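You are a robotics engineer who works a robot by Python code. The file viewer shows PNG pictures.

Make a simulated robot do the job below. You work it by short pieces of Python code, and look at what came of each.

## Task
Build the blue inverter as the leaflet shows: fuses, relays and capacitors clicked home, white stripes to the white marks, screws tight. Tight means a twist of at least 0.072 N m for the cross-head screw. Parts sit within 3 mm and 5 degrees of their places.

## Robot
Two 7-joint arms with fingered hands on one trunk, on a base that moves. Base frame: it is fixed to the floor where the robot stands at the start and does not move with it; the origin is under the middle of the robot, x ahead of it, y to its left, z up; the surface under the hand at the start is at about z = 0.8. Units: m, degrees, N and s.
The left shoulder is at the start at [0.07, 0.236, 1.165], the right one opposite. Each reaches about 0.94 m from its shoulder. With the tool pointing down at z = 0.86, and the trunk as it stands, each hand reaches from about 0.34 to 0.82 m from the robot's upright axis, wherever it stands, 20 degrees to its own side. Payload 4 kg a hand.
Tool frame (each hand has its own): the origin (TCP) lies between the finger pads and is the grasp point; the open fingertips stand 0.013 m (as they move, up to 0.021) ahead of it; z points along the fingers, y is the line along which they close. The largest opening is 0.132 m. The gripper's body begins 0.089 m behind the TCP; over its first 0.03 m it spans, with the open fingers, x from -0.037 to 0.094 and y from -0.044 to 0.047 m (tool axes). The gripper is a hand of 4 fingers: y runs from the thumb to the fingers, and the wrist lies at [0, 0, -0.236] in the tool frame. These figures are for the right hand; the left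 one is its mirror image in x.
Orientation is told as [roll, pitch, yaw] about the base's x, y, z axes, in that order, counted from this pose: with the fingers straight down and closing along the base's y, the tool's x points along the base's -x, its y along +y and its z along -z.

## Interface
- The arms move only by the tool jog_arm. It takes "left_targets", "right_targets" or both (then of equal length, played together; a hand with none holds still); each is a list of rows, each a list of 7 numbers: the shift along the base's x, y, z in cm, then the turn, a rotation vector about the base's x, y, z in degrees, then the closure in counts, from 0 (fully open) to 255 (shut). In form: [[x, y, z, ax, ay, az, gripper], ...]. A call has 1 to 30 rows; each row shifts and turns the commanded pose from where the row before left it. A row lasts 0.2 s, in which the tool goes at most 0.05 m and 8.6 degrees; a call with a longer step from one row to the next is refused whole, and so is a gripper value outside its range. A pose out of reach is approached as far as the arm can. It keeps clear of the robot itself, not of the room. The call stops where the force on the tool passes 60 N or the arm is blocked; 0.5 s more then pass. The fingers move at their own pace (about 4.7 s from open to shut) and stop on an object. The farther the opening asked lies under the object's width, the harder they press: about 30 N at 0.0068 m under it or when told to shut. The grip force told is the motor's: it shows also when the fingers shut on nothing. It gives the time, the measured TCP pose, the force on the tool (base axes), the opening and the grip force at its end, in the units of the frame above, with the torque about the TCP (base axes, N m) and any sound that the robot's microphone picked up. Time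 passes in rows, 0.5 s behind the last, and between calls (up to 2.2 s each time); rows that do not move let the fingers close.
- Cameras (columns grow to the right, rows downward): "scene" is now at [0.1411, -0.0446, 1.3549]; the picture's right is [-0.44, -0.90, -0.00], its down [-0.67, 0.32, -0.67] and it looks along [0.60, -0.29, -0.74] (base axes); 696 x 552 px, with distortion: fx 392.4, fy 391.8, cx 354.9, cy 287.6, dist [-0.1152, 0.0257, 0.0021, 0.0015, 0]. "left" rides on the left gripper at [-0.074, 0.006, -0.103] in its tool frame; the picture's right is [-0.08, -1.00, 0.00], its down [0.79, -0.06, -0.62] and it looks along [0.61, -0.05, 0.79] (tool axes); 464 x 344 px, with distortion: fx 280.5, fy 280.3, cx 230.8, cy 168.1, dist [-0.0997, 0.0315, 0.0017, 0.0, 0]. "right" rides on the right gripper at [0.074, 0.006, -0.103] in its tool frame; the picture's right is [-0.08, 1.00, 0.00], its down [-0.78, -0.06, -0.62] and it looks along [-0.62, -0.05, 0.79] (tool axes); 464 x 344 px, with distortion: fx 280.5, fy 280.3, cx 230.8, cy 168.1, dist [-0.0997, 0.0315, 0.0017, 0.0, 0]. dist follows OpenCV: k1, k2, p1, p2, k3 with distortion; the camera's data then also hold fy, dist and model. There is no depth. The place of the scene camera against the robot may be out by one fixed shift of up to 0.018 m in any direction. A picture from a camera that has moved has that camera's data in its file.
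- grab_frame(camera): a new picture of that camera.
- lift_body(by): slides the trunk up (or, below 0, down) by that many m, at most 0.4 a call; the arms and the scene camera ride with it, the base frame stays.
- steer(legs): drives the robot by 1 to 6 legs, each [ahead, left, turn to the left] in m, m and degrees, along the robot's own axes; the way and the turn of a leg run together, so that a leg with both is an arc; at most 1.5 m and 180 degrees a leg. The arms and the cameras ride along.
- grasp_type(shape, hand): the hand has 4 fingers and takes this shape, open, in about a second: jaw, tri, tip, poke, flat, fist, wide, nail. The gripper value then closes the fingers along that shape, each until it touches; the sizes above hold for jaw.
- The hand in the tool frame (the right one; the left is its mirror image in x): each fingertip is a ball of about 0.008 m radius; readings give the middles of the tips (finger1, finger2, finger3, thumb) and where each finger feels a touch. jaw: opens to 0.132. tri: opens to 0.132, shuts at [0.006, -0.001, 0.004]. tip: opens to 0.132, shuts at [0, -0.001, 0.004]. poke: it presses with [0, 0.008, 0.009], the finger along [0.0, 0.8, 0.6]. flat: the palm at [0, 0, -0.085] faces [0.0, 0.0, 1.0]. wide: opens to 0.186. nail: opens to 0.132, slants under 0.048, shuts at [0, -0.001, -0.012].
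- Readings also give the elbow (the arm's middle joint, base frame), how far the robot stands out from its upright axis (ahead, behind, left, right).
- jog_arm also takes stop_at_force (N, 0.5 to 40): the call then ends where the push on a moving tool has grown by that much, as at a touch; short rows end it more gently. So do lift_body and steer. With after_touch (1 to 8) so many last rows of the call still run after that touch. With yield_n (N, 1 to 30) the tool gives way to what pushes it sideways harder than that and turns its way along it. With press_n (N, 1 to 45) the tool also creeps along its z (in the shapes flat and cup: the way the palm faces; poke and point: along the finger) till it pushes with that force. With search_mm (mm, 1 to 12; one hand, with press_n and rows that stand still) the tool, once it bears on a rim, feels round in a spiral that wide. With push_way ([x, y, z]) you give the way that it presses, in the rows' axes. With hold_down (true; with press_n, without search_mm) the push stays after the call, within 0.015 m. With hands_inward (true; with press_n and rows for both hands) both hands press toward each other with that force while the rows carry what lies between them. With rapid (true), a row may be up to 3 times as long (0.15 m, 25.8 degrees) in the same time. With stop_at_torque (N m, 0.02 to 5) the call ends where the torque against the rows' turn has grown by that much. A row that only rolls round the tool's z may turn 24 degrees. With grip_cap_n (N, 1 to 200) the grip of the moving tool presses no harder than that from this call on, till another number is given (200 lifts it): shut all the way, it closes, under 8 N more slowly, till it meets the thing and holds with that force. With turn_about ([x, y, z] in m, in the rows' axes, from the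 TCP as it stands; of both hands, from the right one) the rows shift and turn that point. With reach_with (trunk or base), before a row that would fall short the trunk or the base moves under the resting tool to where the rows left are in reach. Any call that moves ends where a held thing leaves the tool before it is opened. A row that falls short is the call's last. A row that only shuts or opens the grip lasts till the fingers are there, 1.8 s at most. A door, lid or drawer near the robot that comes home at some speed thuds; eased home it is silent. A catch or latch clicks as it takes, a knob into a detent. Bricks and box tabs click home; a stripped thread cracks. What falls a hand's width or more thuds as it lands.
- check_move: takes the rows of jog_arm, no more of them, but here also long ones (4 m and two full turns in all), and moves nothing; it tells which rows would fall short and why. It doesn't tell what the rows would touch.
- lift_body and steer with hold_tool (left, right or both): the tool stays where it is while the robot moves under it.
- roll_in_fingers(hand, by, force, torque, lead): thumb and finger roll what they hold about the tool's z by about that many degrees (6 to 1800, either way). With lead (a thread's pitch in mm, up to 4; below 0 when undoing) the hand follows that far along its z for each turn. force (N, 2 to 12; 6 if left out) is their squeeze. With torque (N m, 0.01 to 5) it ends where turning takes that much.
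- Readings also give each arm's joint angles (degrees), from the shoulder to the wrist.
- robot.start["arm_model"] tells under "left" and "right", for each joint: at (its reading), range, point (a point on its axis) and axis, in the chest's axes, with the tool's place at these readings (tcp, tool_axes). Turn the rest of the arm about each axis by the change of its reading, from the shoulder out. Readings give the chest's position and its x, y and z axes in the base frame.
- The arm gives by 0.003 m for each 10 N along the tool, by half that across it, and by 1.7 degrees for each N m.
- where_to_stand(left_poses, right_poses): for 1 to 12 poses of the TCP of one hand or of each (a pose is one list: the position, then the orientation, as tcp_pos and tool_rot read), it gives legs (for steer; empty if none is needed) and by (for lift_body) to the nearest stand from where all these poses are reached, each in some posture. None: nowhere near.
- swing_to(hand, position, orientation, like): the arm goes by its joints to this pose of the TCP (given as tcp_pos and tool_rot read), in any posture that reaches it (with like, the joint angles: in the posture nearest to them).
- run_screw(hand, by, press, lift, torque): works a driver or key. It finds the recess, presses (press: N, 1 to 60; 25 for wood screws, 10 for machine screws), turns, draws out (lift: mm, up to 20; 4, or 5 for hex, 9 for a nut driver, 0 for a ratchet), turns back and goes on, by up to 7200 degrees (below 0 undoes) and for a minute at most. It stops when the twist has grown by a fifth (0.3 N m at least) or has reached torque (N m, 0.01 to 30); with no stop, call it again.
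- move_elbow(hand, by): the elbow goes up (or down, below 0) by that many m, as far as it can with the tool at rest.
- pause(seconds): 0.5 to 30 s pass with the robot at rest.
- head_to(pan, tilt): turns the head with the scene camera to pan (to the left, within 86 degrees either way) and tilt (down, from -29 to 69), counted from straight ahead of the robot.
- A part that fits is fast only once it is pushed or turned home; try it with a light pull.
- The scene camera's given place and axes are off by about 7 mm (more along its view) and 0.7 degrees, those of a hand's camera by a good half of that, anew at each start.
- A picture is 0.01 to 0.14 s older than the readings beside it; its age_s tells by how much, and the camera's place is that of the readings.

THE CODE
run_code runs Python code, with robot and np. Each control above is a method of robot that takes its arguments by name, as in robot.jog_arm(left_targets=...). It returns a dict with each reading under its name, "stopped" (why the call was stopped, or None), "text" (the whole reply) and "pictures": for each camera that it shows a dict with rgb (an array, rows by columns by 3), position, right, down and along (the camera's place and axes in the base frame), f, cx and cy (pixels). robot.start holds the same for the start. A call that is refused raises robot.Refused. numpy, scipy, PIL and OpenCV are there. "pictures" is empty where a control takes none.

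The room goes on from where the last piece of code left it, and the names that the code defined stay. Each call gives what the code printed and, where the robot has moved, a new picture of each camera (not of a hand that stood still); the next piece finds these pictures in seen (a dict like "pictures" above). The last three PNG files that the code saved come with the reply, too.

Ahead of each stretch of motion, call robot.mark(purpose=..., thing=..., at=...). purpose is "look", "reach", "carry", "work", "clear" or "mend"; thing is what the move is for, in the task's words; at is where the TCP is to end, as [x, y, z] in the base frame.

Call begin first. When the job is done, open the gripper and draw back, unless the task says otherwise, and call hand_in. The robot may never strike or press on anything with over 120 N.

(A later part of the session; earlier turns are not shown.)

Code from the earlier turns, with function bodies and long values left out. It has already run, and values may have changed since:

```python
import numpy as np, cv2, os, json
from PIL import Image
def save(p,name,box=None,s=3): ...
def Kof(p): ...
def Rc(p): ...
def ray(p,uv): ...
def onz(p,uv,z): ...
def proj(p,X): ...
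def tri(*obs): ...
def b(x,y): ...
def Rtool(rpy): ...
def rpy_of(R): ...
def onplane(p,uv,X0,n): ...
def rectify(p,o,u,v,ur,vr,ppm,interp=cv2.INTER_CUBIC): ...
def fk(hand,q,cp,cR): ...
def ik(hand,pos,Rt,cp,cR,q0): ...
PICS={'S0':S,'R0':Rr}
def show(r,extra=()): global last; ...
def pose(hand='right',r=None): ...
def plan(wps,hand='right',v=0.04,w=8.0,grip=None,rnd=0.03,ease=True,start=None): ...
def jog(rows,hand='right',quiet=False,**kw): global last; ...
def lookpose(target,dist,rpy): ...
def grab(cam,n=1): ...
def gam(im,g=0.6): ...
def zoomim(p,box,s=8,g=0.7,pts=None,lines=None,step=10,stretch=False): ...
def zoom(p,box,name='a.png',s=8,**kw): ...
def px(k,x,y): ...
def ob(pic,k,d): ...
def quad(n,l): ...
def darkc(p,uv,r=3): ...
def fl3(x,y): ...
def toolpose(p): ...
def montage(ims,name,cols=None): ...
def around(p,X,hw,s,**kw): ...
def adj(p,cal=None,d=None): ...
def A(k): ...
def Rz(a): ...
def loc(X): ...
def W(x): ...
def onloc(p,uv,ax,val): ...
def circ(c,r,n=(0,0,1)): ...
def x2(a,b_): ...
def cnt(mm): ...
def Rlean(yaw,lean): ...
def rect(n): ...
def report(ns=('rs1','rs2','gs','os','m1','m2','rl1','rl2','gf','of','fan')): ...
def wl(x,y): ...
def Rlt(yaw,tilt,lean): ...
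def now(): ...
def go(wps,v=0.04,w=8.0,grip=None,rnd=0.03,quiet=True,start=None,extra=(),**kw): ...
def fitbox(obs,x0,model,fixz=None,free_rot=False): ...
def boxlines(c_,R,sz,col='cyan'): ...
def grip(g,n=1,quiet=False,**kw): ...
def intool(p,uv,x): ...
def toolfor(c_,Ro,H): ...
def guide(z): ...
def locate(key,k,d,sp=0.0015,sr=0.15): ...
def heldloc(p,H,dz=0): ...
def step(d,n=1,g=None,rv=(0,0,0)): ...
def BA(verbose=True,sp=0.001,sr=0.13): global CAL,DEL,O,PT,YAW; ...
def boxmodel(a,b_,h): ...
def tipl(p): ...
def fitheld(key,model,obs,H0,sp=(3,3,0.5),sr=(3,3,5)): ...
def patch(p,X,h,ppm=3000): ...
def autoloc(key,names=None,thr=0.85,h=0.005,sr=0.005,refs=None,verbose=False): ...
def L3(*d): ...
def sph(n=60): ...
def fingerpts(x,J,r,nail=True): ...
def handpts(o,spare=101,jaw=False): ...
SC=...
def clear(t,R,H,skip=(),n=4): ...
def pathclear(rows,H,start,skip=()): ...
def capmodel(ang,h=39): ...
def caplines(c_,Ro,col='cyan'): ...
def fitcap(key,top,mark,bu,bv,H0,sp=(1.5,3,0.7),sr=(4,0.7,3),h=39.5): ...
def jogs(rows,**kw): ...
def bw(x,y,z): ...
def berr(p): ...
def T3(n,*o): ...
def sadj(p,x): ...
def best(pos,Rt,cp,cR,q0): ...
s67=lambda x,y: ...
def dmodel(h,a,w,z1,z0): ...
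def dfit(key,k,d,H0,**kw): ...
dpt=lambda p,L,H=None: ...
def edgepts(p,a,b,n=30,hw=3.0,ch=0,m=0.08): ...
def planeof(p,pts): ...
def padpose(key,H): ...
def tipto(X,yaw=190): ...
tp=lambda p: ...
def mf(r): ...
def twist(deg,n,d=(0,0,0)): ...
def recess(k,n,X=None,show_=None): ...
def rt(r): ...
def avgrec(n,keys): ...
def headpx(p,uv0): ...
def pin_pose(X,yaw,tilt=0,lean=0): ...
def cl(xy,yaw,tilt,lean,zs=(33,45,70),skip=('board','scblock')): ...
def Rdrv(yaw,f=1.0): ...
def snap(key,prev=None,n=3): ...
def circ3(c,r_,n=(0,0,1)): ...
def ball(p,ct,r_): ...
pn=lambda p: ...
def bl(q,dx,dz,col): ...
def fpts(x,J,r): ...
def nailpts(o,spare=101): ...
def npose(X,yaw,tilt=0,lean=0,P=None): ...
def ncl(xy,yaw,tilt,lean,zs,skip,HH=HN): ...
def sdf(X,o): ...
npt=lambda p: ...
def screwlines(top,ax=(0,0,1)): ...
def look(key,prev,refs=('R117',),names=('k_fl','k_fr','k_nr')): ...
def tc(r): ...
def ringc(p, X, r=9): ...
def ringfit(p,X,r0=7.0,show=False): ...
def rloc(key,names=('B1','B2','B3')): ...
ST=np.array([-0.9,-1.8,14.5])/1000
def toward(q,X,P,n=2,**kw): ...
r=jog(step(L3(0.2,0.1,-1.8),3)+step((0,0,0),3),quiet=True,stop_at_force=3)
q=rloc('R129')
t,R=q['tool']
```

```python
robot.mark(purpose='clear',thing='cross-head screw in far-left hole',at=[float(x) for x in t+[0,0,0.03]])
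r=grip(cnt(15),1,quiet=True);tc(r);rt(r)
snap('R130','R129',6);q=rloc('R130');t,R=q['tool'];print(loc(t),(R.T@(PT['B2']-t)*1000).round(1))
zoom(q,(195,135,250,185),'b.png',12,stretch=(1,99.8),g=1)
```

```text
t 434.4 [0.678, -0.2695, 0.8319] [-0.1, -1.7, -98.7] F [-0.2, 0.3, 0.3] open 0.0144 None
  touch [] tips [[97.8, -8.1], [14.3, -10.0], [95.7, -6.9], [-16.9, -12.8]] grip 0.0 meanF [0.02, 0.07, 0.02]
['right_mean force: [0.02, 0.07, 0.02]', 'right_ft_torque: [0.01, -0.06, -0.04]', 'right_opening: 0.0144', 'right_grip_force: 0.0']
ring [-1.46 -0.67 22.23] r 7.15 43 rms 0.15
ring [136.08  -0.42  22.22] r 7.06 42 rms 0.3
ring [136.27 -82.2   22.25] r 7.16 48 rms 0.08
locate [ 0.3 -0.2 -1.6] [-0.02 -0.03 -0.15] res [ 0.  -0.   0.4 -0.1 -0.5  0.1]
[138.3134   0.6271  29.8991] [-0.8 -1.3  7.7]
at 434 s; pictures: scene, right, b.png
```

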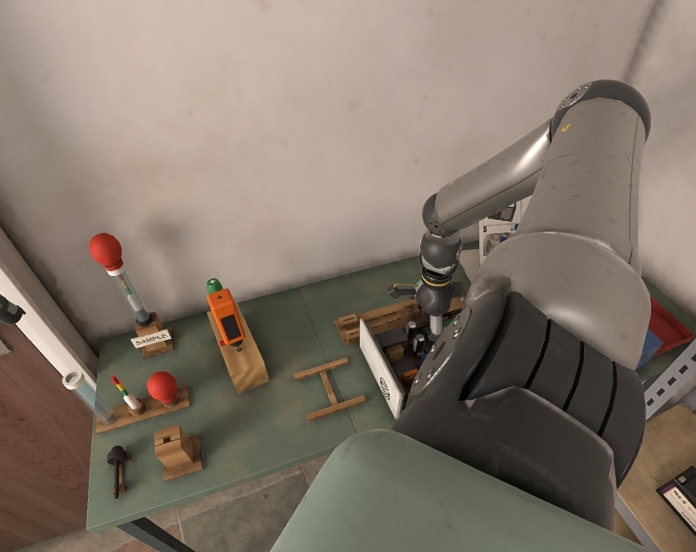

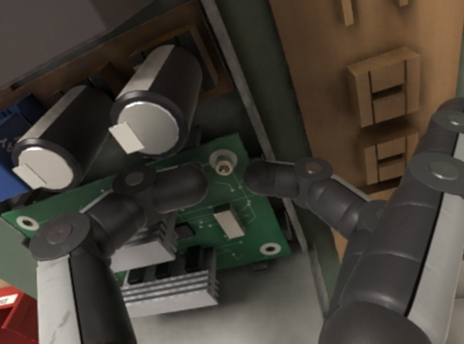

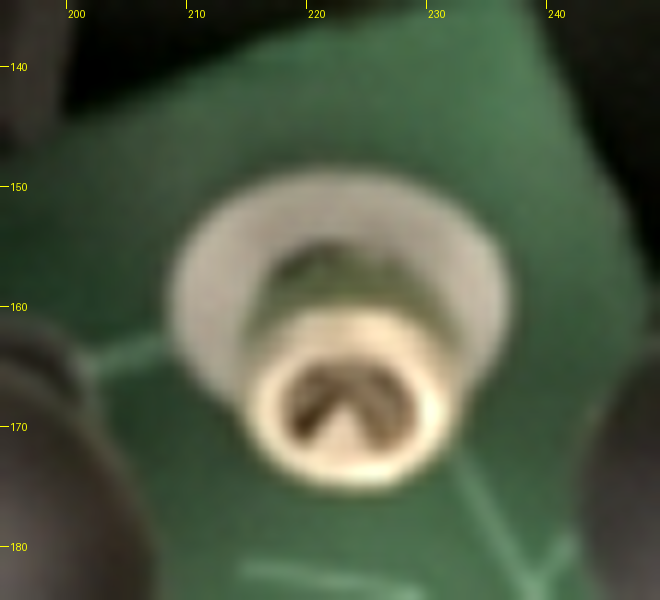

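```python
print('head top',loc(onplane(q,(223.5,167.7),PT['B2'],q['tool'][1][:,0]*[1,1,0])).round(1))
NP=np.array([-1.1,-0.9,-1.3])/1000
Ho=nailpts(15,97);Hc=nailpts(4,86)
print('post3')
res=[]
for ps in range(-100,-58,4):
    for tl in (-8,-6,-4,-2,0,2,4):
        for ln in (0,2,4,6,8):
            c=min(min(clear(*npose(W((136.2,-81.3,z)),ps,tl,ln),H,(),1)[0] for H in (Ho,Hc)) for z in (33,38,48))
            res.append((c,ps,tl,ln))
res.sort(reverse=True)
for x in res[:14]: print(x)
print('sc2')
for ps in (-110,-100,-90,-80,-70):
    print(ps,[(tl,ln,clear(*npose(W((240,-106.8,15.3)),ps,tl,ln),Hc,(('f2','scblock'),('th','scblock')),1)[0]) for tl in (-4,0,4) for ln in (4,)])
```

```text
head top [137.   -0.1  28. ]
post3
((0.4, 'th', 'rpanel_in'), -80, -4, 0)
((0.2, 'th', 'rpanel_in'), -80, -2, 0)
((0.1, 'th', 'hsr'), -76, 2, 8)
((0.0, 'th', 'rpanel_in'), -76, -2, 6)
((-0.0, 'th', 'hsr'), -80, 4, 2)
((-0.1, 'th', 'rpanel_in'), -80, 0, 0)
((-0.1, 'th', 'hsr'), -76, 0, 8)
((-0.1, 'th', 'hsr'), -80, 2, 2)
((-0.2, 'th', 'hsr'), -80, -2, 2)
((-0.2, 'f1', 'caph'), -80, -4, 2)
((-0.3, 'th', 'rpanel_in'), -76, 0, 6)
((-0.3, 'th', 'rpanel_in'), -80, 2, 0)
((-0.3, 'th', 'hsr'), -76, 4, 8)
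((-0.3, 'th', 'hsr'), -76, -2, 8)
sc2
-110 [(-4, 4, (-1.6, 'f1', 'table')), (0, 4, (4.4, 'f1', 'table')), (4, 4, (10.4, 'f1', 'table'))]
-100 [(-4, 4, (-1.6, 'f1', 'table')), (0, 4, (4.4, 'f1', 'table')), (4, 4, (10.4, 'f1', 'table'))]
-90 [(-4, 4, (-1.6, 'f1', 'table')), (0, 4, (4.4, 'f1', 'table')), (4, 4, (10.4, 'f1', 'table'))]
-80 [(-4, 4, (-1.6, 'f1', 'table')), (0, 4, (4.4, 'f1', 'table')), (4, 4, (10.4, 'f1', 'table'))]
-70 [(-4, 4, (-1.6, 'f1', 'table')), (0, 4, (4.4, 'f1', 'table')), (4, 4, (10.4, 'f1', 'table'))]
at 434 s; pictures: none, as the robot has not moved
```

```python
Ho=nailpts(11,95)
res=[]
for ps in list(range(-140,-30,5))+list(range(50,140,5)):
    for tl in (-10,-5,0,5,10,15):
        for ln in (-20,-16,-12,-8,-4,0,4,8,12,16):
            c=min(clear(*npose(W((136.2,-81.3,34.5)),ps,tl,ln),H,(),1)[0] for H in (Ho,Hc))
            res.append((c,ps,tl,ln))
res.sort(reverse=True)
for x in res[:25]: print(x)
print({k:SC[k] for k in ['rpanel','rpanel_in','scblock','tabR2','tabF2']})
```

```text
((0.5, 'th', 'hsr'), -80, -5, 0)
((0.2, 'th', 'rpanel_in'), -75, 0, 8)
((0.1, 'th', 'rpanel_in'), -80, 0, 0)
((-0.5, 'th', 'rpanel_in'), -70, 0, 16)
((-0.5, 'th', 'rpanel_in'), -80, 5, 0)
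((-0.6, 'th', 'rpanel_in'), -75, 5, 8)
((-0.6, 'th', 'hsr'), -80, 5, 4)
((-0.6, 'th', 'hsr'), -80, 0, 4)
((-0.7, 'th', 'hsr'), -75, 0, 12)
((-0.7, 'th', 'hsr'), -80, 15, 4)
((-0.8, 'th', 'hsr'), -75, 15, 12)
((-0.8, 'th', 'hsr'), -75, 10, 12)
((-0.9, 'th', 'rpanel_in'), -70, 5, 16)
((-0.9, 'th', 'hsr'), -80, 10, 4)
((-1.0, 'th', 'rpanel_in'), -80, 10, 0)
((-1.0, 'th', 'hsr'), -75, 5, 12)
((-1.0, 'f1', 'caph'), -80, -5, 4)
((-1.2, 'th', 'rpanel_in'), -75, 10, 8)
((-1.4, 'th', 'rpanel_in'), -75, -5, 4)
((-1.4, 'th', 'rpanel_in'), -80, 15, 0)
((-1.4, 'th', 'hsr'), -85, 5, -8)
((-1.4, 'th', 'hsr'), -85, 0, -8)
((-1.5, 'th', 'rpanel_in'), -85, 10, -8)
((-1.5, 'th', 'hsr'), -85, -5, -8)
((-1.6, 'th', 'hsr'), -75, 5, 16)
{'rpanel': ((-27.5, -115.5, 0), (165, -108, 98.5)), 'rpanel_in': ((-21.5, -108, 0), (159.5, -101.5, 88.5)), 'scblock': ((179, -145, -5), (260, -69, 8.4)), 'tabR2': ((np.float64(118.33928869708588), np.float64(-98.06371376265858), 0), (np.float64(132.33928869708586), np.float64(-94.06371376265858), 27)), 'tabF2': ((np.float64(152.01508073375913), np.float64(-69.21134943071146), 0), (np.float64(156.01508073375913), np.float64(-55.211349430711465), 27))}
at 434 s; pictures: none, as the robot has not moved
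```

```python
Ho=nailpts(15,97)
HC=W((240,-106.8,15.3));PS,TL,LN=-78,0,3
tg=npose(HC,PS,TL,LN);st=q['tool']
rows=plan([(st[0]+[0,0,0.028],None),(tg[0]+[0,0,0.034],tg[1]),(tg[0]+[0,0,0.012],tg[1])],'right',0.025,7,None,0.015,start=st);print(len(rows),pathclear(rows,Ho,st))
robot.mark(purpose='reach',thing='second cross-head screw',at=[float(x) for x in tg[0]])
r=jog(rows,quiet=True);tc(r)
q=look('R131','R130',names=('k_fl','k_fr','k_nr','k_nl'))
zoom(q,(0,0,464,344),'a.png',2,pts=[PT[k] for k in ('k_fl','k_fr','k_nr','k_nl','B2','B3')]);zoom(q,(195,130,250,180),'b.png',12,lines=screwlines(HC)[:2])
```

```text
10 [(1.2, 'th', 'rpanel', 6), (4.9, 'th', 'hsl', 1), (7.1, 'th', 'hsl', 0), (8.5, 'th', 'rpanel', 7)]
t 437.6 [0.7971, -0.3645, 0.8259] [-0.2, -3.0, -69.9] F [0.3, 0.0, -0.5] open 0.0145 None
  touch [] tips [[102.8, -12.5], [14.3, -10.0], [97.5, -8.2], [-16.9, -12.8]] grip 0.0 meanF None
too few ['k_fr']
R131 tcp [ 242.5 -107.3   25.9] HC in tool [ 1.6 -2.3 10.5]
at 438 s; pictures: scene, right, a.png, b.png
```

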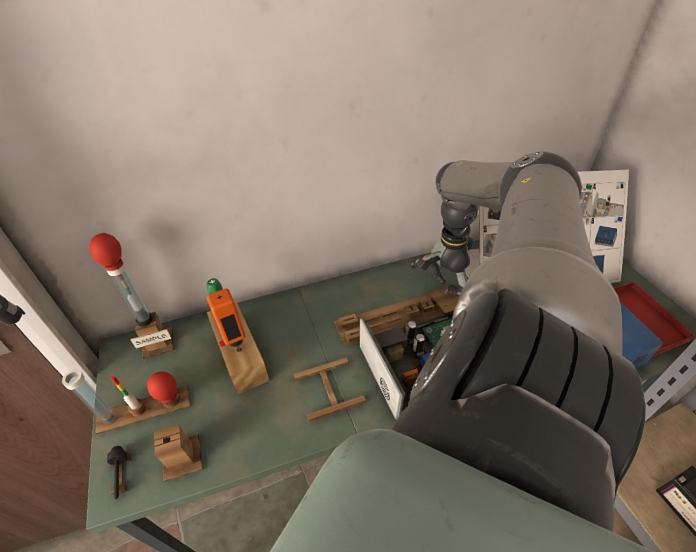

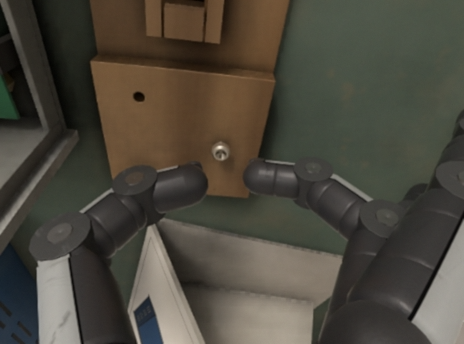

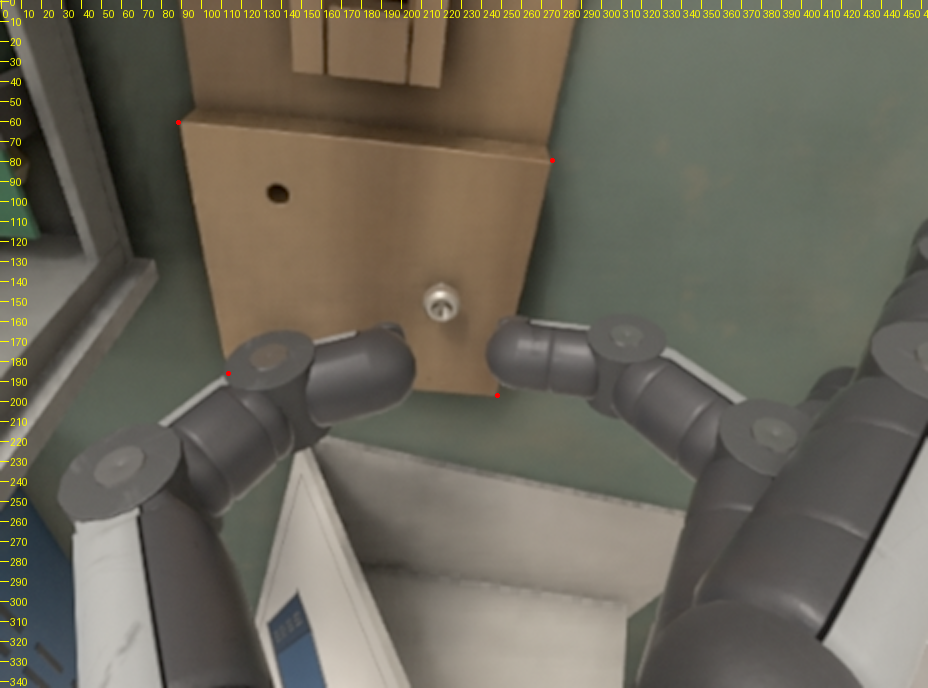

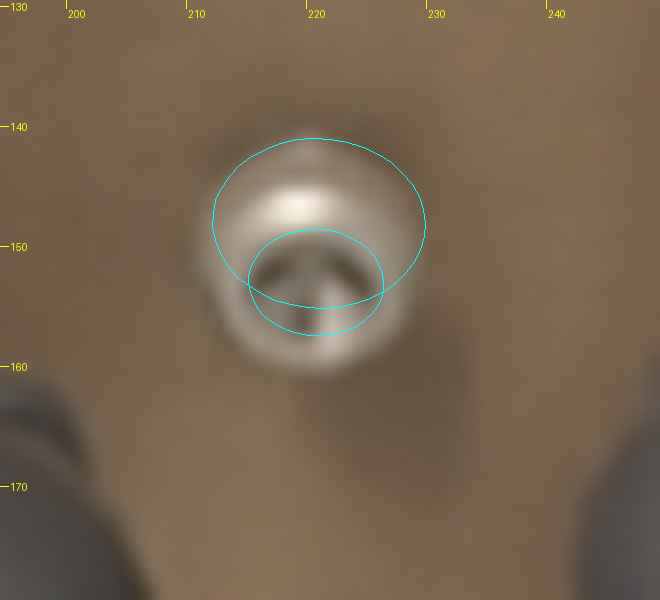

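```python
PT['kh1']=W((199.5,-83.7,8.4))
ims=[];BX={}
for n in ('k_nl','k_fl','k_fr','kh1'):
    uv=proj(q,PT[n]).round();BX[n]=[uv[0]-10,uv[1]-10,uv[0]+10,uv[1]+10];ims.append(zoomim(q,BX[n],15,pts=[PT[n]],stretch=(1,99),g=1,step=5))
M=Image.new('RGB',(1200,300));[M.paste(im,(300*i,0)) for i,im in enumerate(ims)];M.save('a.png')
```

```text
at 438 s; pictures: a.png
```

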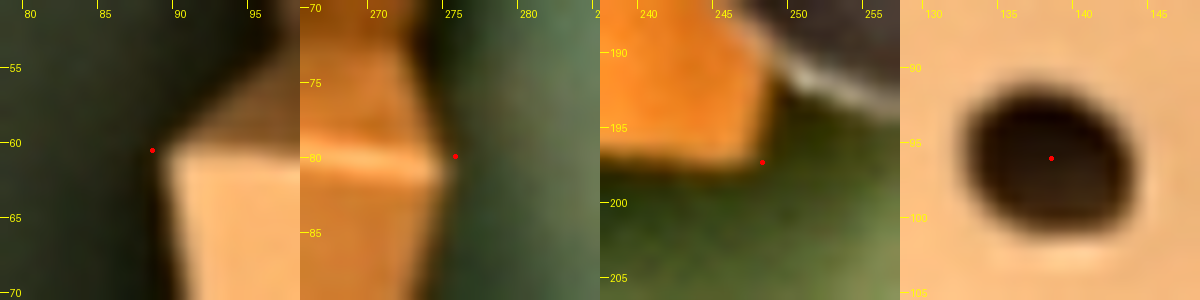

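```python
q=locate('R131',None,dict(k_nl=(89.0,60.6),k_fl=(275.5,80.6),k_fr=(247.8,197.8),kh1=(138.6,96.2)))
HC=onz(q,(220.6,153.7),0.8153);t,R=q['tool'];print(loc(HC),loc(t),(R.T@(HC-t)*1000).round(1))
NP=np.array([-1.1,-0.9,-1.3])/1000
r=toward(q,HC,NP);tc(r)
q=look('R132','R131',refs=('R131',),names=('k_fl','k_fr','k_nl','kh1'))
zoom(q,(195,145,250,195),'b.png',12,lines=screwlines(HC)[:2])
```

```text
locate [ 0.3  0.3 -0.6] [0.04 0.05 0.08] res [-0.1  0.1  0.  -0.   0.1 -0.2  0.   0. ]
[ 240.0607 -106.9923   15.3   ] [ 242.6764 -106.9651   26.0688] [ 1.1 -2.5 10.7]
move [ -2.1   0.9 -12.1]
t 438.2 [0.794, -0.3613, 0.8137] [-0.3, -2.7, -69.7] F [-0.8, 0.0, 0.3] open 0.0145 None
  touch [] tips [[102.8, -12.5], [14.3, -10.0], [97.5, -8.2], [-16.9, -12.8]] grip 0.0 meanF None
autoloc 4 [ 1.  -0.  -0.4] [ 0.07  0.03 -0.02] res [0.3 0.3 0.1 0.1]
R132 tcp [ 239.9 -104.8   13.3] HC in tool [-2.3 -0.3 -1.9]
at 438 s; pictures: scene, right, b.png
```

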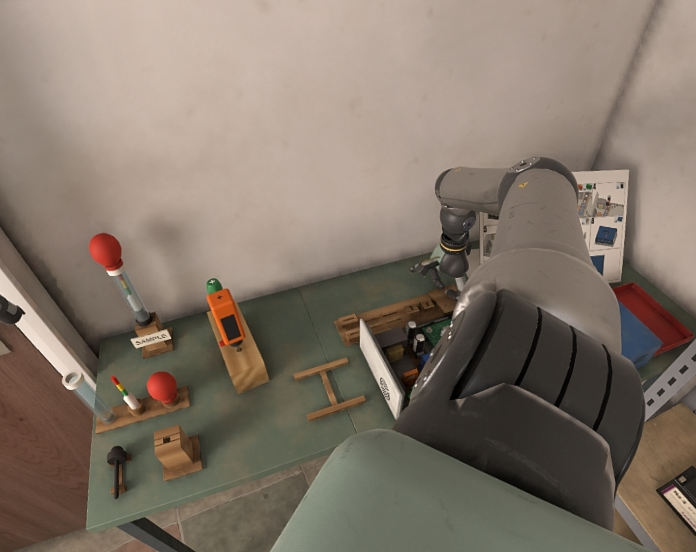

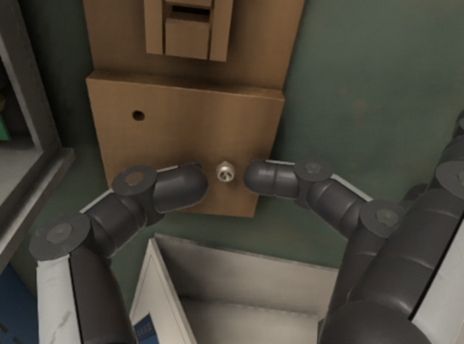

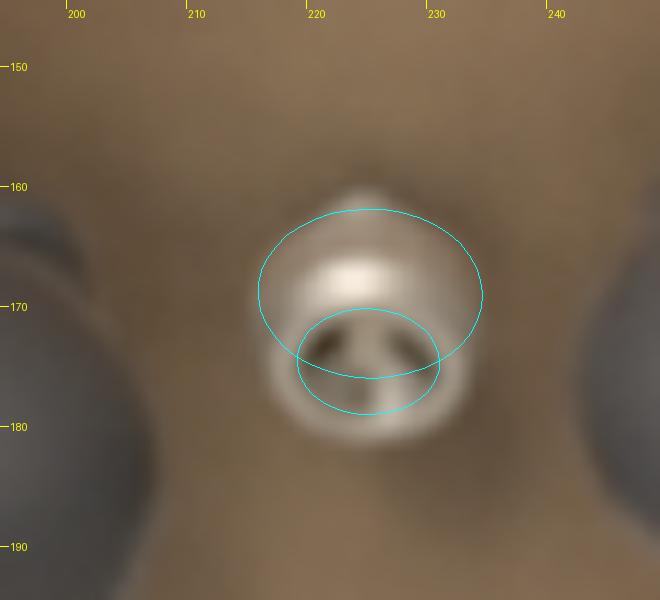

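```python
r=toward(q,HC,NP,n=1)
q=look('R133','R132',refs=('R131',),names=('k_fl','k_fr','k_nl','kh1'))
t,R=q['tool'];e=R.T@(HC-t)*1000
if abs(e[0]+1.1)<0.6 and abs(e[2]+1.3)<0.6 and abs(e[1]+0.9)<1.0:
    robot.mark(purpose='reach',thing='second cross-head screw',at=[float(x) for x in t])
    r=grip(255,2,quiet=True,grip_cap_n=5);tc(r)
    q=look('R134','R133',refs=('R131',),names=('k_fl','k_fr','k_nl','kh1'))
zoom(q,(195,145,250,195),'b.png',12,lines=screwlines(HC)[:2])
```

```text
move [ 1.  -0.9  0.6]
t 438.8 [0.7947, -0.3622, 0.8154] [-0.3, -2.7, -69.7] F [0.1, -0.5, -0.3] open 0.0145 None
autoloc 4 [ 0.3  0.6 -0.7] [0.06 0.04 0.  ] res [0.2 0.4 0.1 0.1]
R133 tcp [ 240.5 -106.1   14.4] HC in tool [-0.9 -0.6 -0.9]
t 440.3 [0.7946, -0.362, 0.8154] [-0.3, -2.7, -69.7] F [-0.3, -0.6, 0.1] open 0.0019 None
  touch [None, [-1.5, 3.1, -3.1], None, [-0.6, -6.4, -3.5]] tips [[91.5, -2.4], [8.2, -10.0], [89.2, -1.3], [-12.2, -12.2]] grip 4.9 meanF [0.05, 0.09, 0.21]
autoloc 3 [ 0.3  0.7 -0.5] [-0. -0.  0.] res [0.  0.1 0.1]
R134 tcp [ 240.4 -105.8   14.6] HC in tool [-1.1 -0.6 -0.7]
at 440 s; pictures: scene, right, b.png
```

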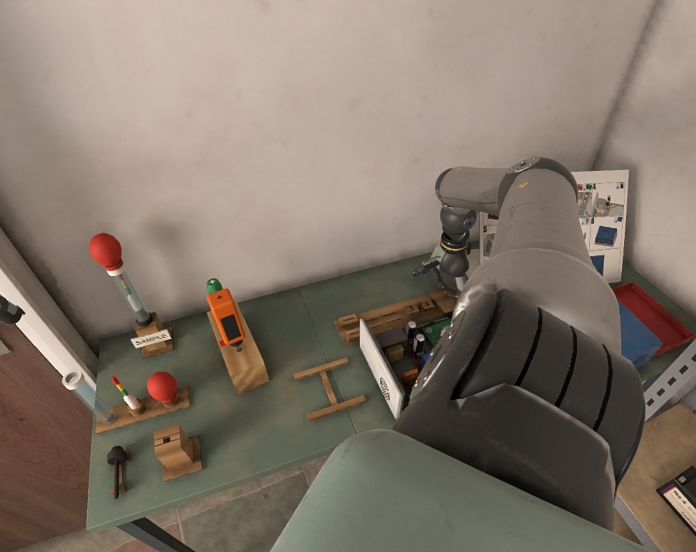

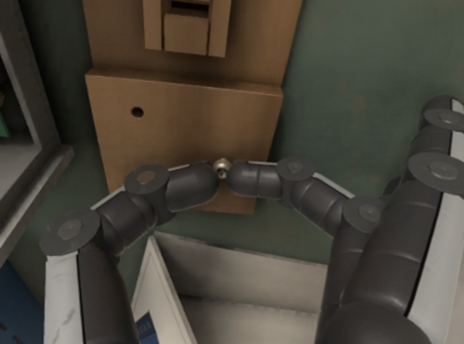

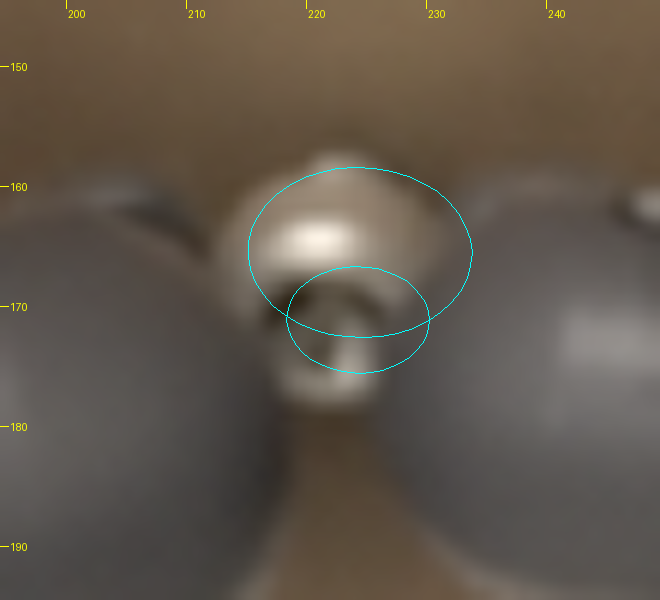

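```python
robot.mark(purpose='carry',thing='second cross-head screw to far-right board hole',at=[float(x) for x in npose(W((136.2,-81.3,33)),PS,TL,LN)[0]])
r=jog(step((0,0,2),1)+step((0,0,6),2)+step((0,0,5),1),quiet=True);tc(r)
q=look('R135','R134',refs=('R131',),names=('k_fl','k_fr','k_nl','kh1'))
zoom(q,(195,135,250,185),'b.png',12)
```

```text
t 441.5 [0.7942, -0.3624, 0.8283] [-0.2, -3.0, -69.8] F [1.5, -0.1, 0.5] open 0.0019 None
  touch [None, [-1.3, 2.8, -3.2], None, [-0.6, -6.3, -3.3]] tips [[87.8, -0.4], [8.2, -10.0], [86.0, 0.2], [-12.2, -12.2]] grip 4.5 meanF None
autoloc 3 [-0.2  0.  -1. ] [-0.    0.    0.02] res [0.  0.1 0.1]
R135 tcp [ 240.3 -106.9   28.4] HC in tool [ 0.6 -0.2 13.1]
at 442 s; pictures: scene, right, b.png
```

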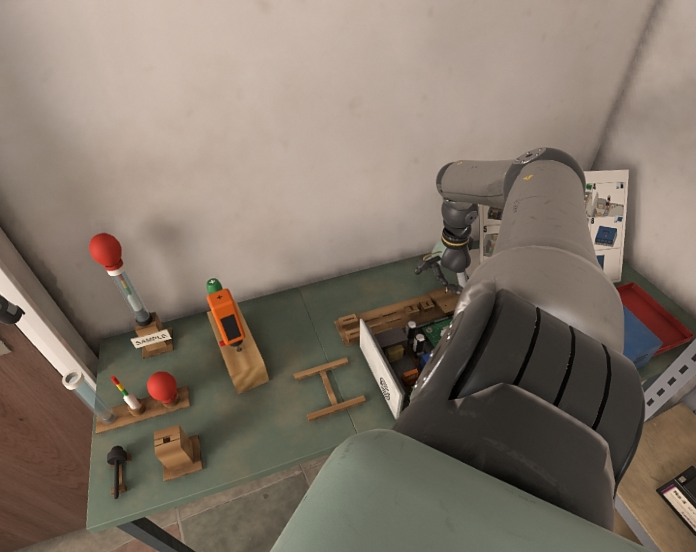

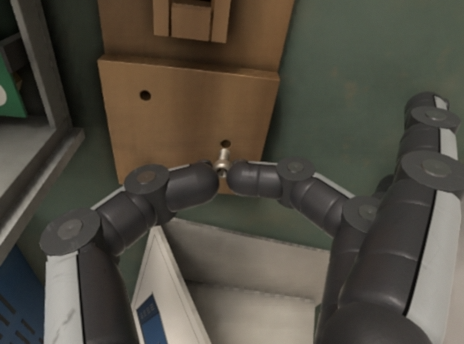

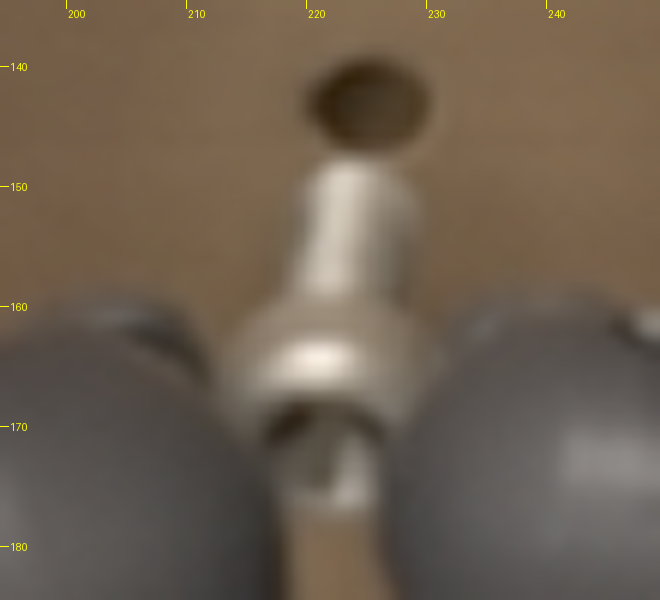

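```python
for x in (-0.0015,-0.001,-0.0005,0,0.0005): print(intool(PICS['R135'],(224.5,151.3),x),intool(PICS['R135'],(221.3,172.0),x))
NP=np.array([-1.2,-1.8,-1.0])/1000;ST=np.array([-0.4,-0.8,14.7])/1000
st=q['tool']
for z in (60,55,50,46,42,38,34): print(z,[clear(*npose(W((136.2,-81.3+dy,z)),PS,TL,LN),Hc,(),2) for dy in (0,2)])
tg=npose(W((138,-79.3,54)),PS,TL,LN)
rows=plan([(st[0]+L3(-0.008,0.010,0.018),None),(npose(W((205,-79,54)),PS,TL,LN)[0],None),tg],'right',0.02,7,None,0.012,start=st);print(len(rows),pathclear(rows,Hc,st))
```

```text
[-1.5 -0.9 16.4] [-1.5 -2.1 -0.7]
[-1.  -0.9 15.6] [-1.  -2.  -1.3]
[-0.5 -0.8 14.9] [-0.5 -2.  -1.9]
[-0.  -0.7 14.2] [ 0.  -1.9 -2.6]
[ 0.5 -0.7 13.4] [ 0.5 -1.8 -3.2]
60 [[(3.7, 'th', 'rpanel_in'), (6.7, 'th', 'hsr')], [(5.2, 'th', 'rpanel_in'), (6.6, 'th', 'hsr')]]
55 [[(1.3, 'th', 'rpanel_in'), (2.1, 'th', 'hsr')], [(1.6, 'th', 'hsr'), (3.3, 'th', 'rpanel_in')]]
50 [[(0.8, 'th', 'rpanel_in'), (1.3, 'th', 'hsr')], [(-0.2, 'th', 'hsr'), (2.8, 'th', 'rpanel_in')]]
46 [[(0.8, 'th', 'rpanel_in'), (1.3, 'th', 'hsr')], [(-0.2, 'th', 'hsr'), (2.8, 'th', 'rpanel_in')]]
42 [[(0.8, 'th', 'rpanel_in'), (1.3, 'th', 'hsr')], [(-0.2, 'th', 'hsr'), (2.8, 'th', 'rpanel_in')]]
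38 [[(0.8, 'th', 'rpanel_in'), (1.3, 'th', 'hsr')], [(-0.2, 'th', 'hsr'), (2.8, 'th', 'rpanel_in')]]
34 [[(0.4, 'th', 'hsr'), (0.8, 'th', 'rpanel_in')], [(-1.0, 'th', 'hsr'), (2.8, 'th', 'rpanel_in')]]
9 [(1.4, 'th', 'rpanel', 2), (1.7, 'th', 'hsr', 8), (2.2, 'th', 'rpanel_in', 3), (3.2, 'th', 'rpanel_in', 6)]
at 442 s; pictures: none, as the robot has not moved
```

```python
tg=npose(W((138,-80.3,60)),PS,TL,LN)
rows=plan([(st[0]+L3(-0.003,0.012,0.018),None),(npose(W((212,-73,60)),PS,TL,LN)[0],None),(npose(W((160,-77,61)),PS,TL,LN)[0],None),tg],'right',0.018,7,None,0.012,start=st);pc=pathclear(rows,Hc,st);print(len(rows),pc)
if pc[0][0]>3.5:
    r=jog(rows,quiet=True);tc(r)
    snap('R136','R135',4);q=rloc('R136');t,R=q['tool'];print(loc(t+R@ST),(R.T@(PT['B3']-t)*1000).round(1),clear(t,R,Hc))
    zoom(q,(0,0,464,344),'a.png',2,pts=[PT[k] for k in ('B1','B2','B3')]);zoom(q,(195,110,255,185),'b.png',10)
```

```text
10 [(4.5, 'th', 'rpanel_in', 9), (4.6, 'th', 'rpanel', 2), (5.1, 'th', 'rpanel_in', 8), (6.4, 'th', 'rpanel_in', 7)]
t 444.6 [0.6906, -0.348, 0.8591] [-0.3, -2.8, -69.7] F [0.2, 0.2, 0.4] open 0.0018 None
  touch [None, [-1.3, 3.3, -4.7], None, [-1.3, -5.7, -2.9]] tips [[87.8, -0.4], [8.2, -10.0], [86.0, 0.2], [-12.2, -12.2]] grip 5.2 meanF None
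ring [136.23 -80.31  22.25] r 7.04 48 rms 0.05
locate [-0.1 -0.4  0.3] [-0.  0.  0.] res [-0.  0.]
[138.1569 -78.4798  44.0643] [-1.6 -3.2 36.6] [(5.6, 'th', 'rpanel_in'), (6.6, 'th', 'hsr'), (9.9, 'th', 'rpanel'), (18.8, 'f2', 'rpanel_in')]
at 445 s; pictures: scene, right, a.png, b.png
```

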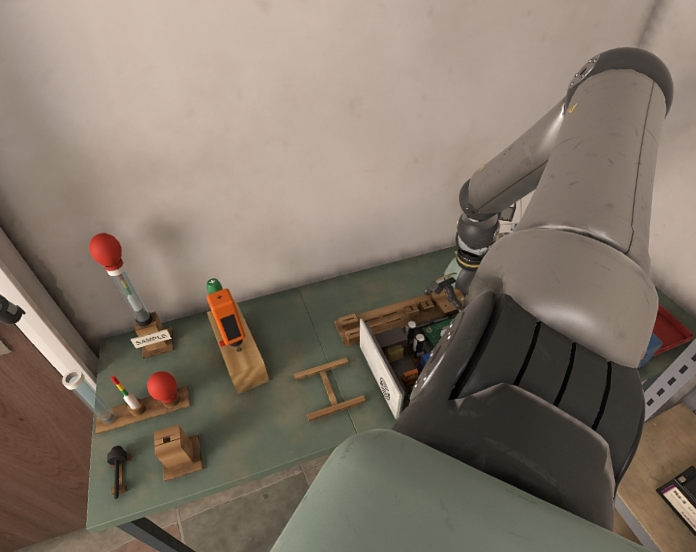

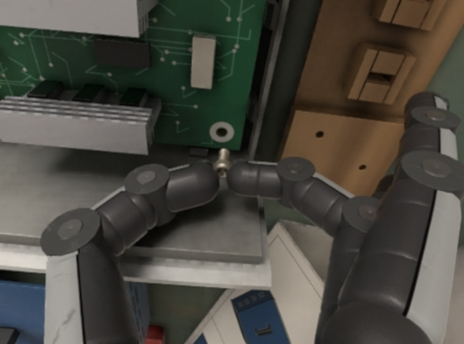

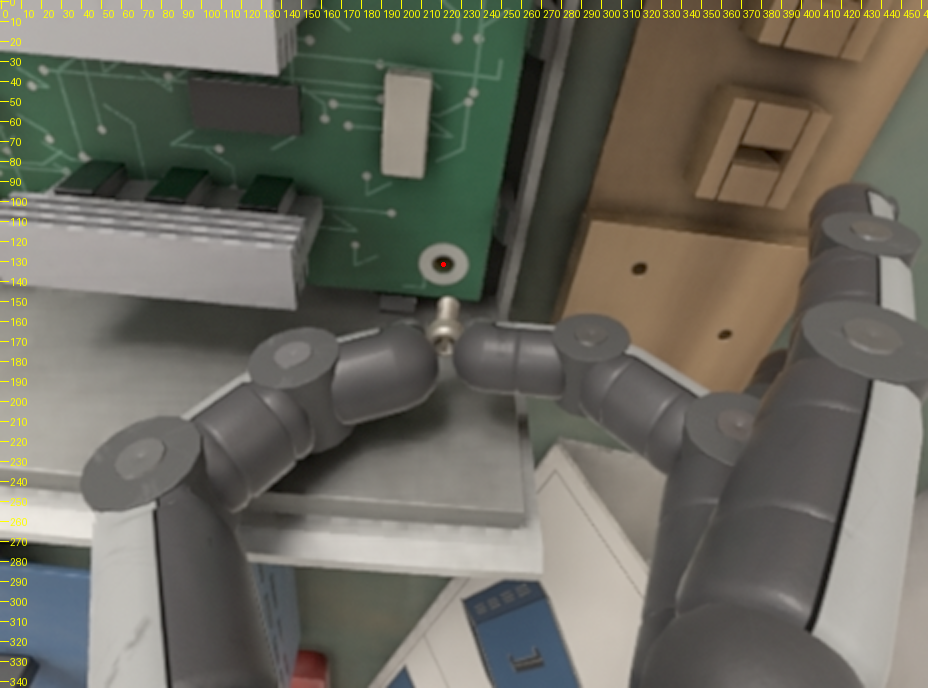

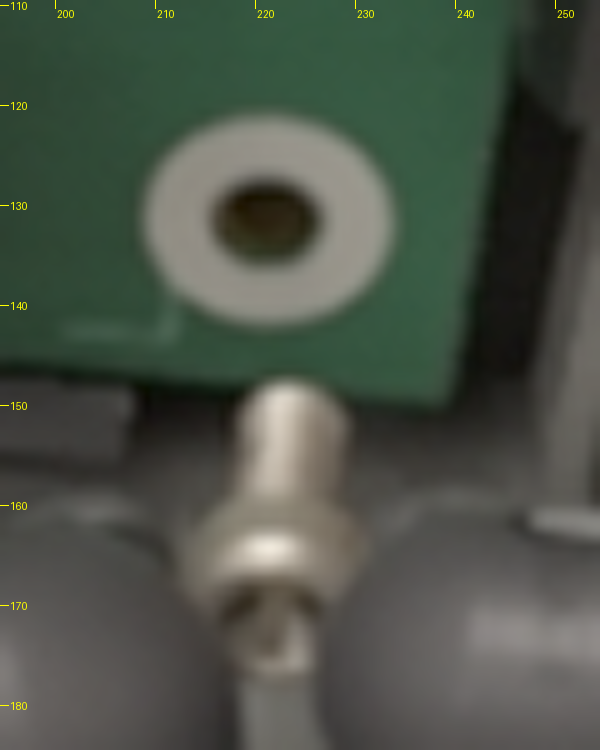

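```python
def blob(p,X,h=7):
    u,v=np.round(proj(p,X)).astype(int);a=p['rgb'][v-h:v+h+1,u-h:u+h+1].astype('f').sum(2);w=np.clip((np.median(a)*0.85-a),0,None);jj,ii=np.mgrid[-h:h+1,-h:h+1];return np.array([u+(w*ii).sum()/w.sum(),v+(w*jj).sum()/w.sum()])
PT['kh2']=onz(A('R135'),(225.2,143.2),0.8084);print(loc(PT['kh2']))
def rloc3(key):
    p=A(key);ob(key,None,{n:blob(p,PT[n]) for n in ('kh1',)});return rloc(key)
q=A('R136');ob('R136',None,{'kh2':blob(q,PT['kh2'])});q=rloc3('R136');t,R=q['tool'];print(loc(t+R@ST),(R.T@(PT['B3']-t)*1000).round(1))
ST=np.array([-0.4,-1.1,14.7])/1000
d=(PT['B3']+L3(0,0.0004,0.0035)-(t+R@ST))*1000;print(d)
r=jog(step((d[0]*.7,d[1]*.7,-4))+step((d[0]*.3,d[1]*.3,-4))+step((0,0,d[2]+8),3),quiet=True,stop_at_force=3);tc(r)
snap('R137','R136',4);q=rloc3('R137');t,R=q['tool'];print(loc(t+R@ST),(R.T@(PT['B3']-t)*1000).round(1),clear(t,R,Hc))
zoom(q,(0,0,464,344),'a.png',2,pts=[PT[k] for k in ('B1','B2','B3')]);zoom(q,(195,125,255,185),'b.png',12,lines=[circ3(PT['B3'],3.25),(circ3(t+R@ST,2.4),'yellow')])
```

```text
[ 239.8348 -106.8975    8.4   ]
ring [136.23 -81.26  22.25] r 7.09 48 rms 0.05
locate [-0.  -0.7 -0.1] [-0.01  0.   -0.02] res [ 0.   0.   0.  -0.1 -0.1  0.1]
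[138.1489 -78.724   43.6909] [-1.4 -3.1 36.2]
[ -1.3116  -2.2991 -17.9428]
t 446.1 [0.6874, -0.3503, 0.8407] [-0.2, -2.8, -69.7] F [-0.3, -0.6, 0.0] open 0.0018 None
  touch [None, [-0.8, 2.8, -3.7], None, [-0.5, -6.0, -3.3]] tips [[87.8, -0.4], [8.2, -10.0], [86.0, 0.2], [-12.2, -12.2]] grip 5.1 meanF None
ring [136.08 -83.44  22.25] r 7.19 42 rms 0.05
locate [ 0.1  0.6 -1.6] [-0.    0.01 -0.01] res [ 0.1 -0.1 -0.1  0. ]
[135.7404 -80.8076  25.5723] [-0.8 -0.7 18. ] [(1.0, 'th', 'hsr'), (1.1, 'th', 'rpanel_in'), (7.6, 'th', 'rpanel'), (13.6, 'f1', 'caph')]
at 446 s; pictures: scene, right, a.png, b.png
```

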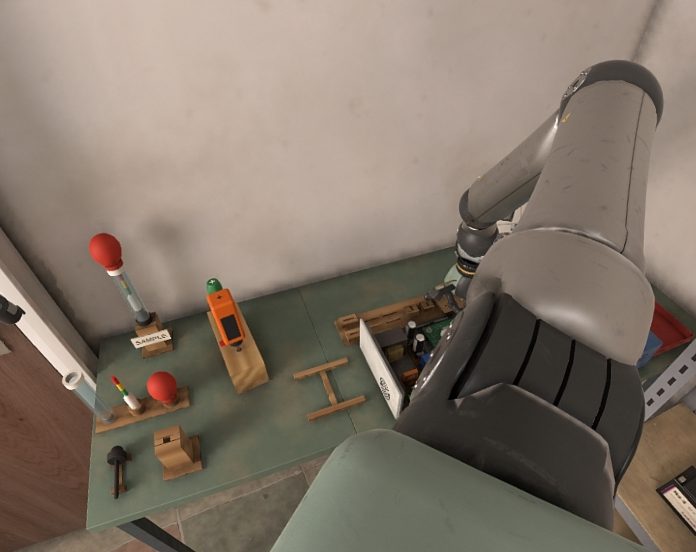

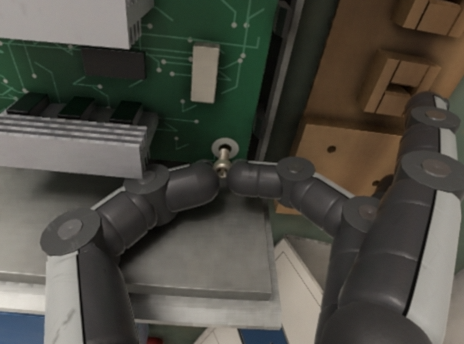

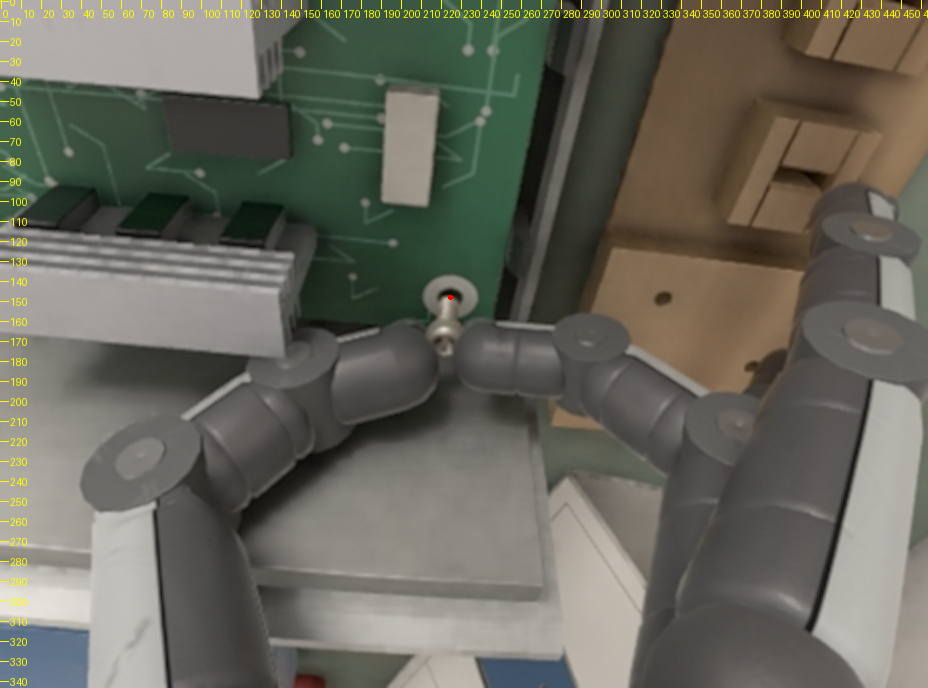

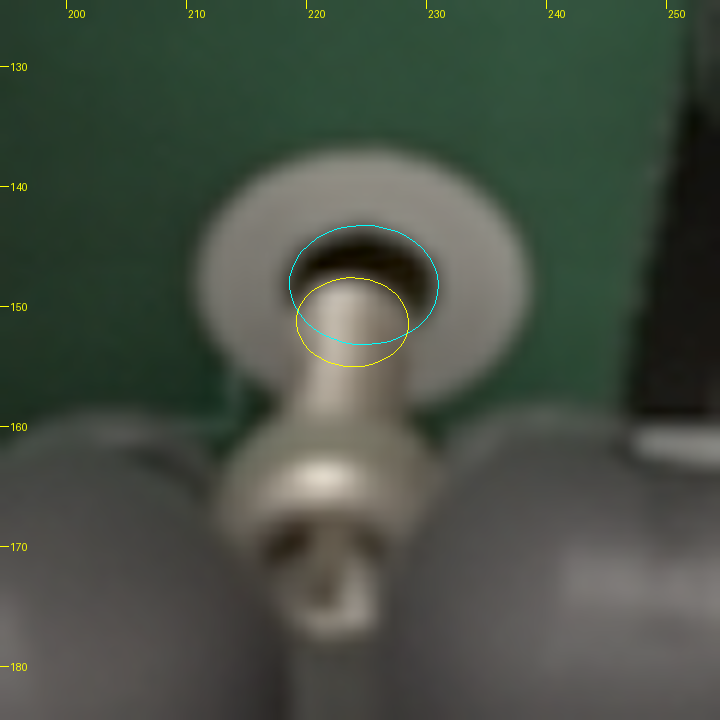

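```python
r=jog(step(L3(0.4,-0.5,-1.5))+step(L3(0.2,0,-6.5),5)+step((0,0,0),2),quiet=True,stop_at_force=3);tc(r)
snap('R138','R137',4);q=rloc3('R138');t,R=q['tool'];print(loc(t+R@ST),(R.T@(PT['B3']-t)*1000).round(1),clear(t,R,Hc),clear(t,R,nailpts(14,95)))
zoom(q,(195,125,255,185),'b.png',12,lines=[circ3(PT['B3'],3.25)],stretch=(1,99.8),g=1)
```

```text
t 447.9 [0.6888, -0.3525, 0.8341] [-0.2, -2.9, -69.9] F [-0.3, 0.4, -0.1] open 0.0018 None
  touch [None, [-0.9, 3.2, -4.1], None, [-1.4, -5.4, -2.9]] tips [[87.8, -0.4], [8.2, -10.0], [86.0, 0.2], [-12.2, -12.2]] grip 5.5 meanF [0.14, 0.98, 0.33]
ring [137.59 -79.63  22.25] r 7.01 34 rms 0.06
locate [-1.2 -1.  -0.2] [-0.    0.02  0.  ] res [ 0.   0.  -0.1 -0. ]
[136.1745 -82.3751  18.1565] [ 0.5 -0.8 10.6] [(-0.4, 'th', 'rpanel_in'), (1.5, 'th', 'hsr'), (6.1, 'th', 'rpanel'), (6.2, 'f1', 'caph')] [(-1.0, 'th', 'rpanel_in'), (1.3, 'th', 'hsr'), (5.5, 'th', 'rpanel'), (7.4, 'f2', 'tabF2')]
at 448 s; pictures: scene, right, b.png
```

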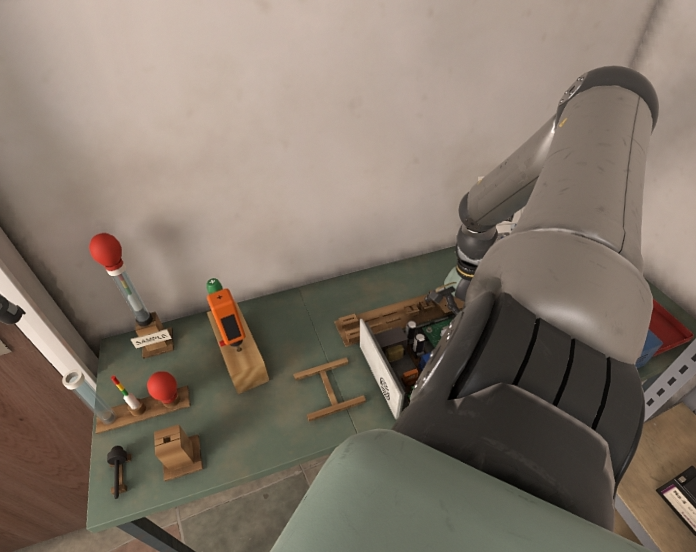

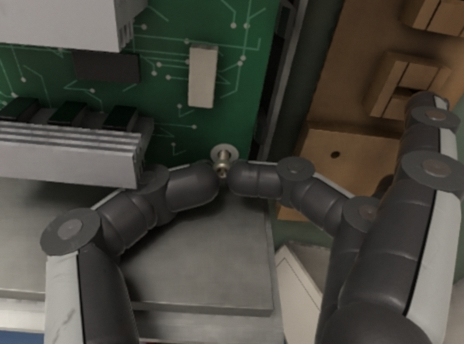

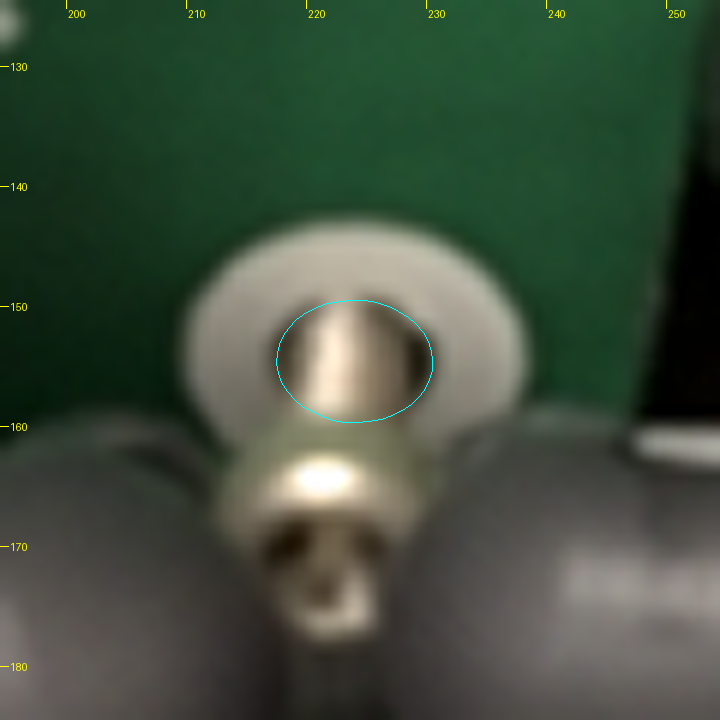

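```python
r=jog(step(L3(0.4,0.9,-0.8))+step(L3(0.1,0.1,-1.7),2)+step((0,0,0),2),quiet=True,stop_at_force=3);tc(r)
snap('R139','R138',4);q=rloc3('R139');t,R=q['tool'];print(loc(t+R@ST),(R.T@(PT['B3']-t)*1000).round(1),clear(t,R,Hc,(),2),clear(t,R,nailpts(13,95),(),2))
zoom(q,(195,125,255,185),'a.png',12,lines=[circ3(PT['B3'],3.25)],stretch=(1,99.8),g=1)
if r['stopped'] is None and np.linalg.norm(r['right_mean force'])<1.5:
    robot.mark(purpose='clear',thing='cross-head screw in far-right hole',at=[float(x) for x in t+[0,0,0.03]])
    r=grip(cnt(13.5),1,quiet=True);tc(r)
    snap('R140','R139',4);q=rloc3('R140');t,R=q['tool'];print(loc(t))
    zoom(q,(195,125,255,185),'b.png',12,stretch=(1,99.8),g=1)
```

```text
t 449.1 [0.6897, -0.3502, 0.8296] [-0.2, -2.7, -69.8] F [0.7, 0.5, 0.1] open 0.0018 None
  touch [None, [-1.4, 3.4, -3.5], None, [-1.4, -6.1, -3.2]] tips [[87.8, -0.4], [8.2, -10.0], [86.0, 0.2], [-12.2, -12.2]] grip 5.4 meanF [-0.25, -0.24, -0.12]
ring [135.49 -81.4   22.25] r 6.92 27 rms 0.47
locate [ 0.1 -0.6 -0.6] [0.   0.05 0.04] res [ 0.1  0.2 -0.1 -0.2]
[137.3384 -81.1177  14.8262] [-0.7 -2.2  7.3] [(0.4, 'th', 'hsr'), (0.8, 'th', 'rpanel_in')] [(0.2, 'th', 'rpanel_in'), (0.6, 'th', 'hsr')]
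t 450.4 [0.6898, -0.3501, 0.8298] [-0.1, -2.9, -69.7] F [0.0, 0.7, -0.4] open 0.0126 None
  touch [] tips [[100.1, -9.7], [15.3, -10.3], [96.1, -7.5], [-16.3, -11.8]] grip 0.1 meanF [-0.07, -0.04, -0.18]
ring [136.16 -81.47  22.25] r 7.09 41 rms 0.32
locate [ 0.1  0.  -0.3] [0.01 0.05 0.05] res [ 0.   0.2 -0.  -0.3]
[138.3563 -79.1022  29.9717]
at 450 s; pictures: scene, right, a.png, b.png
```

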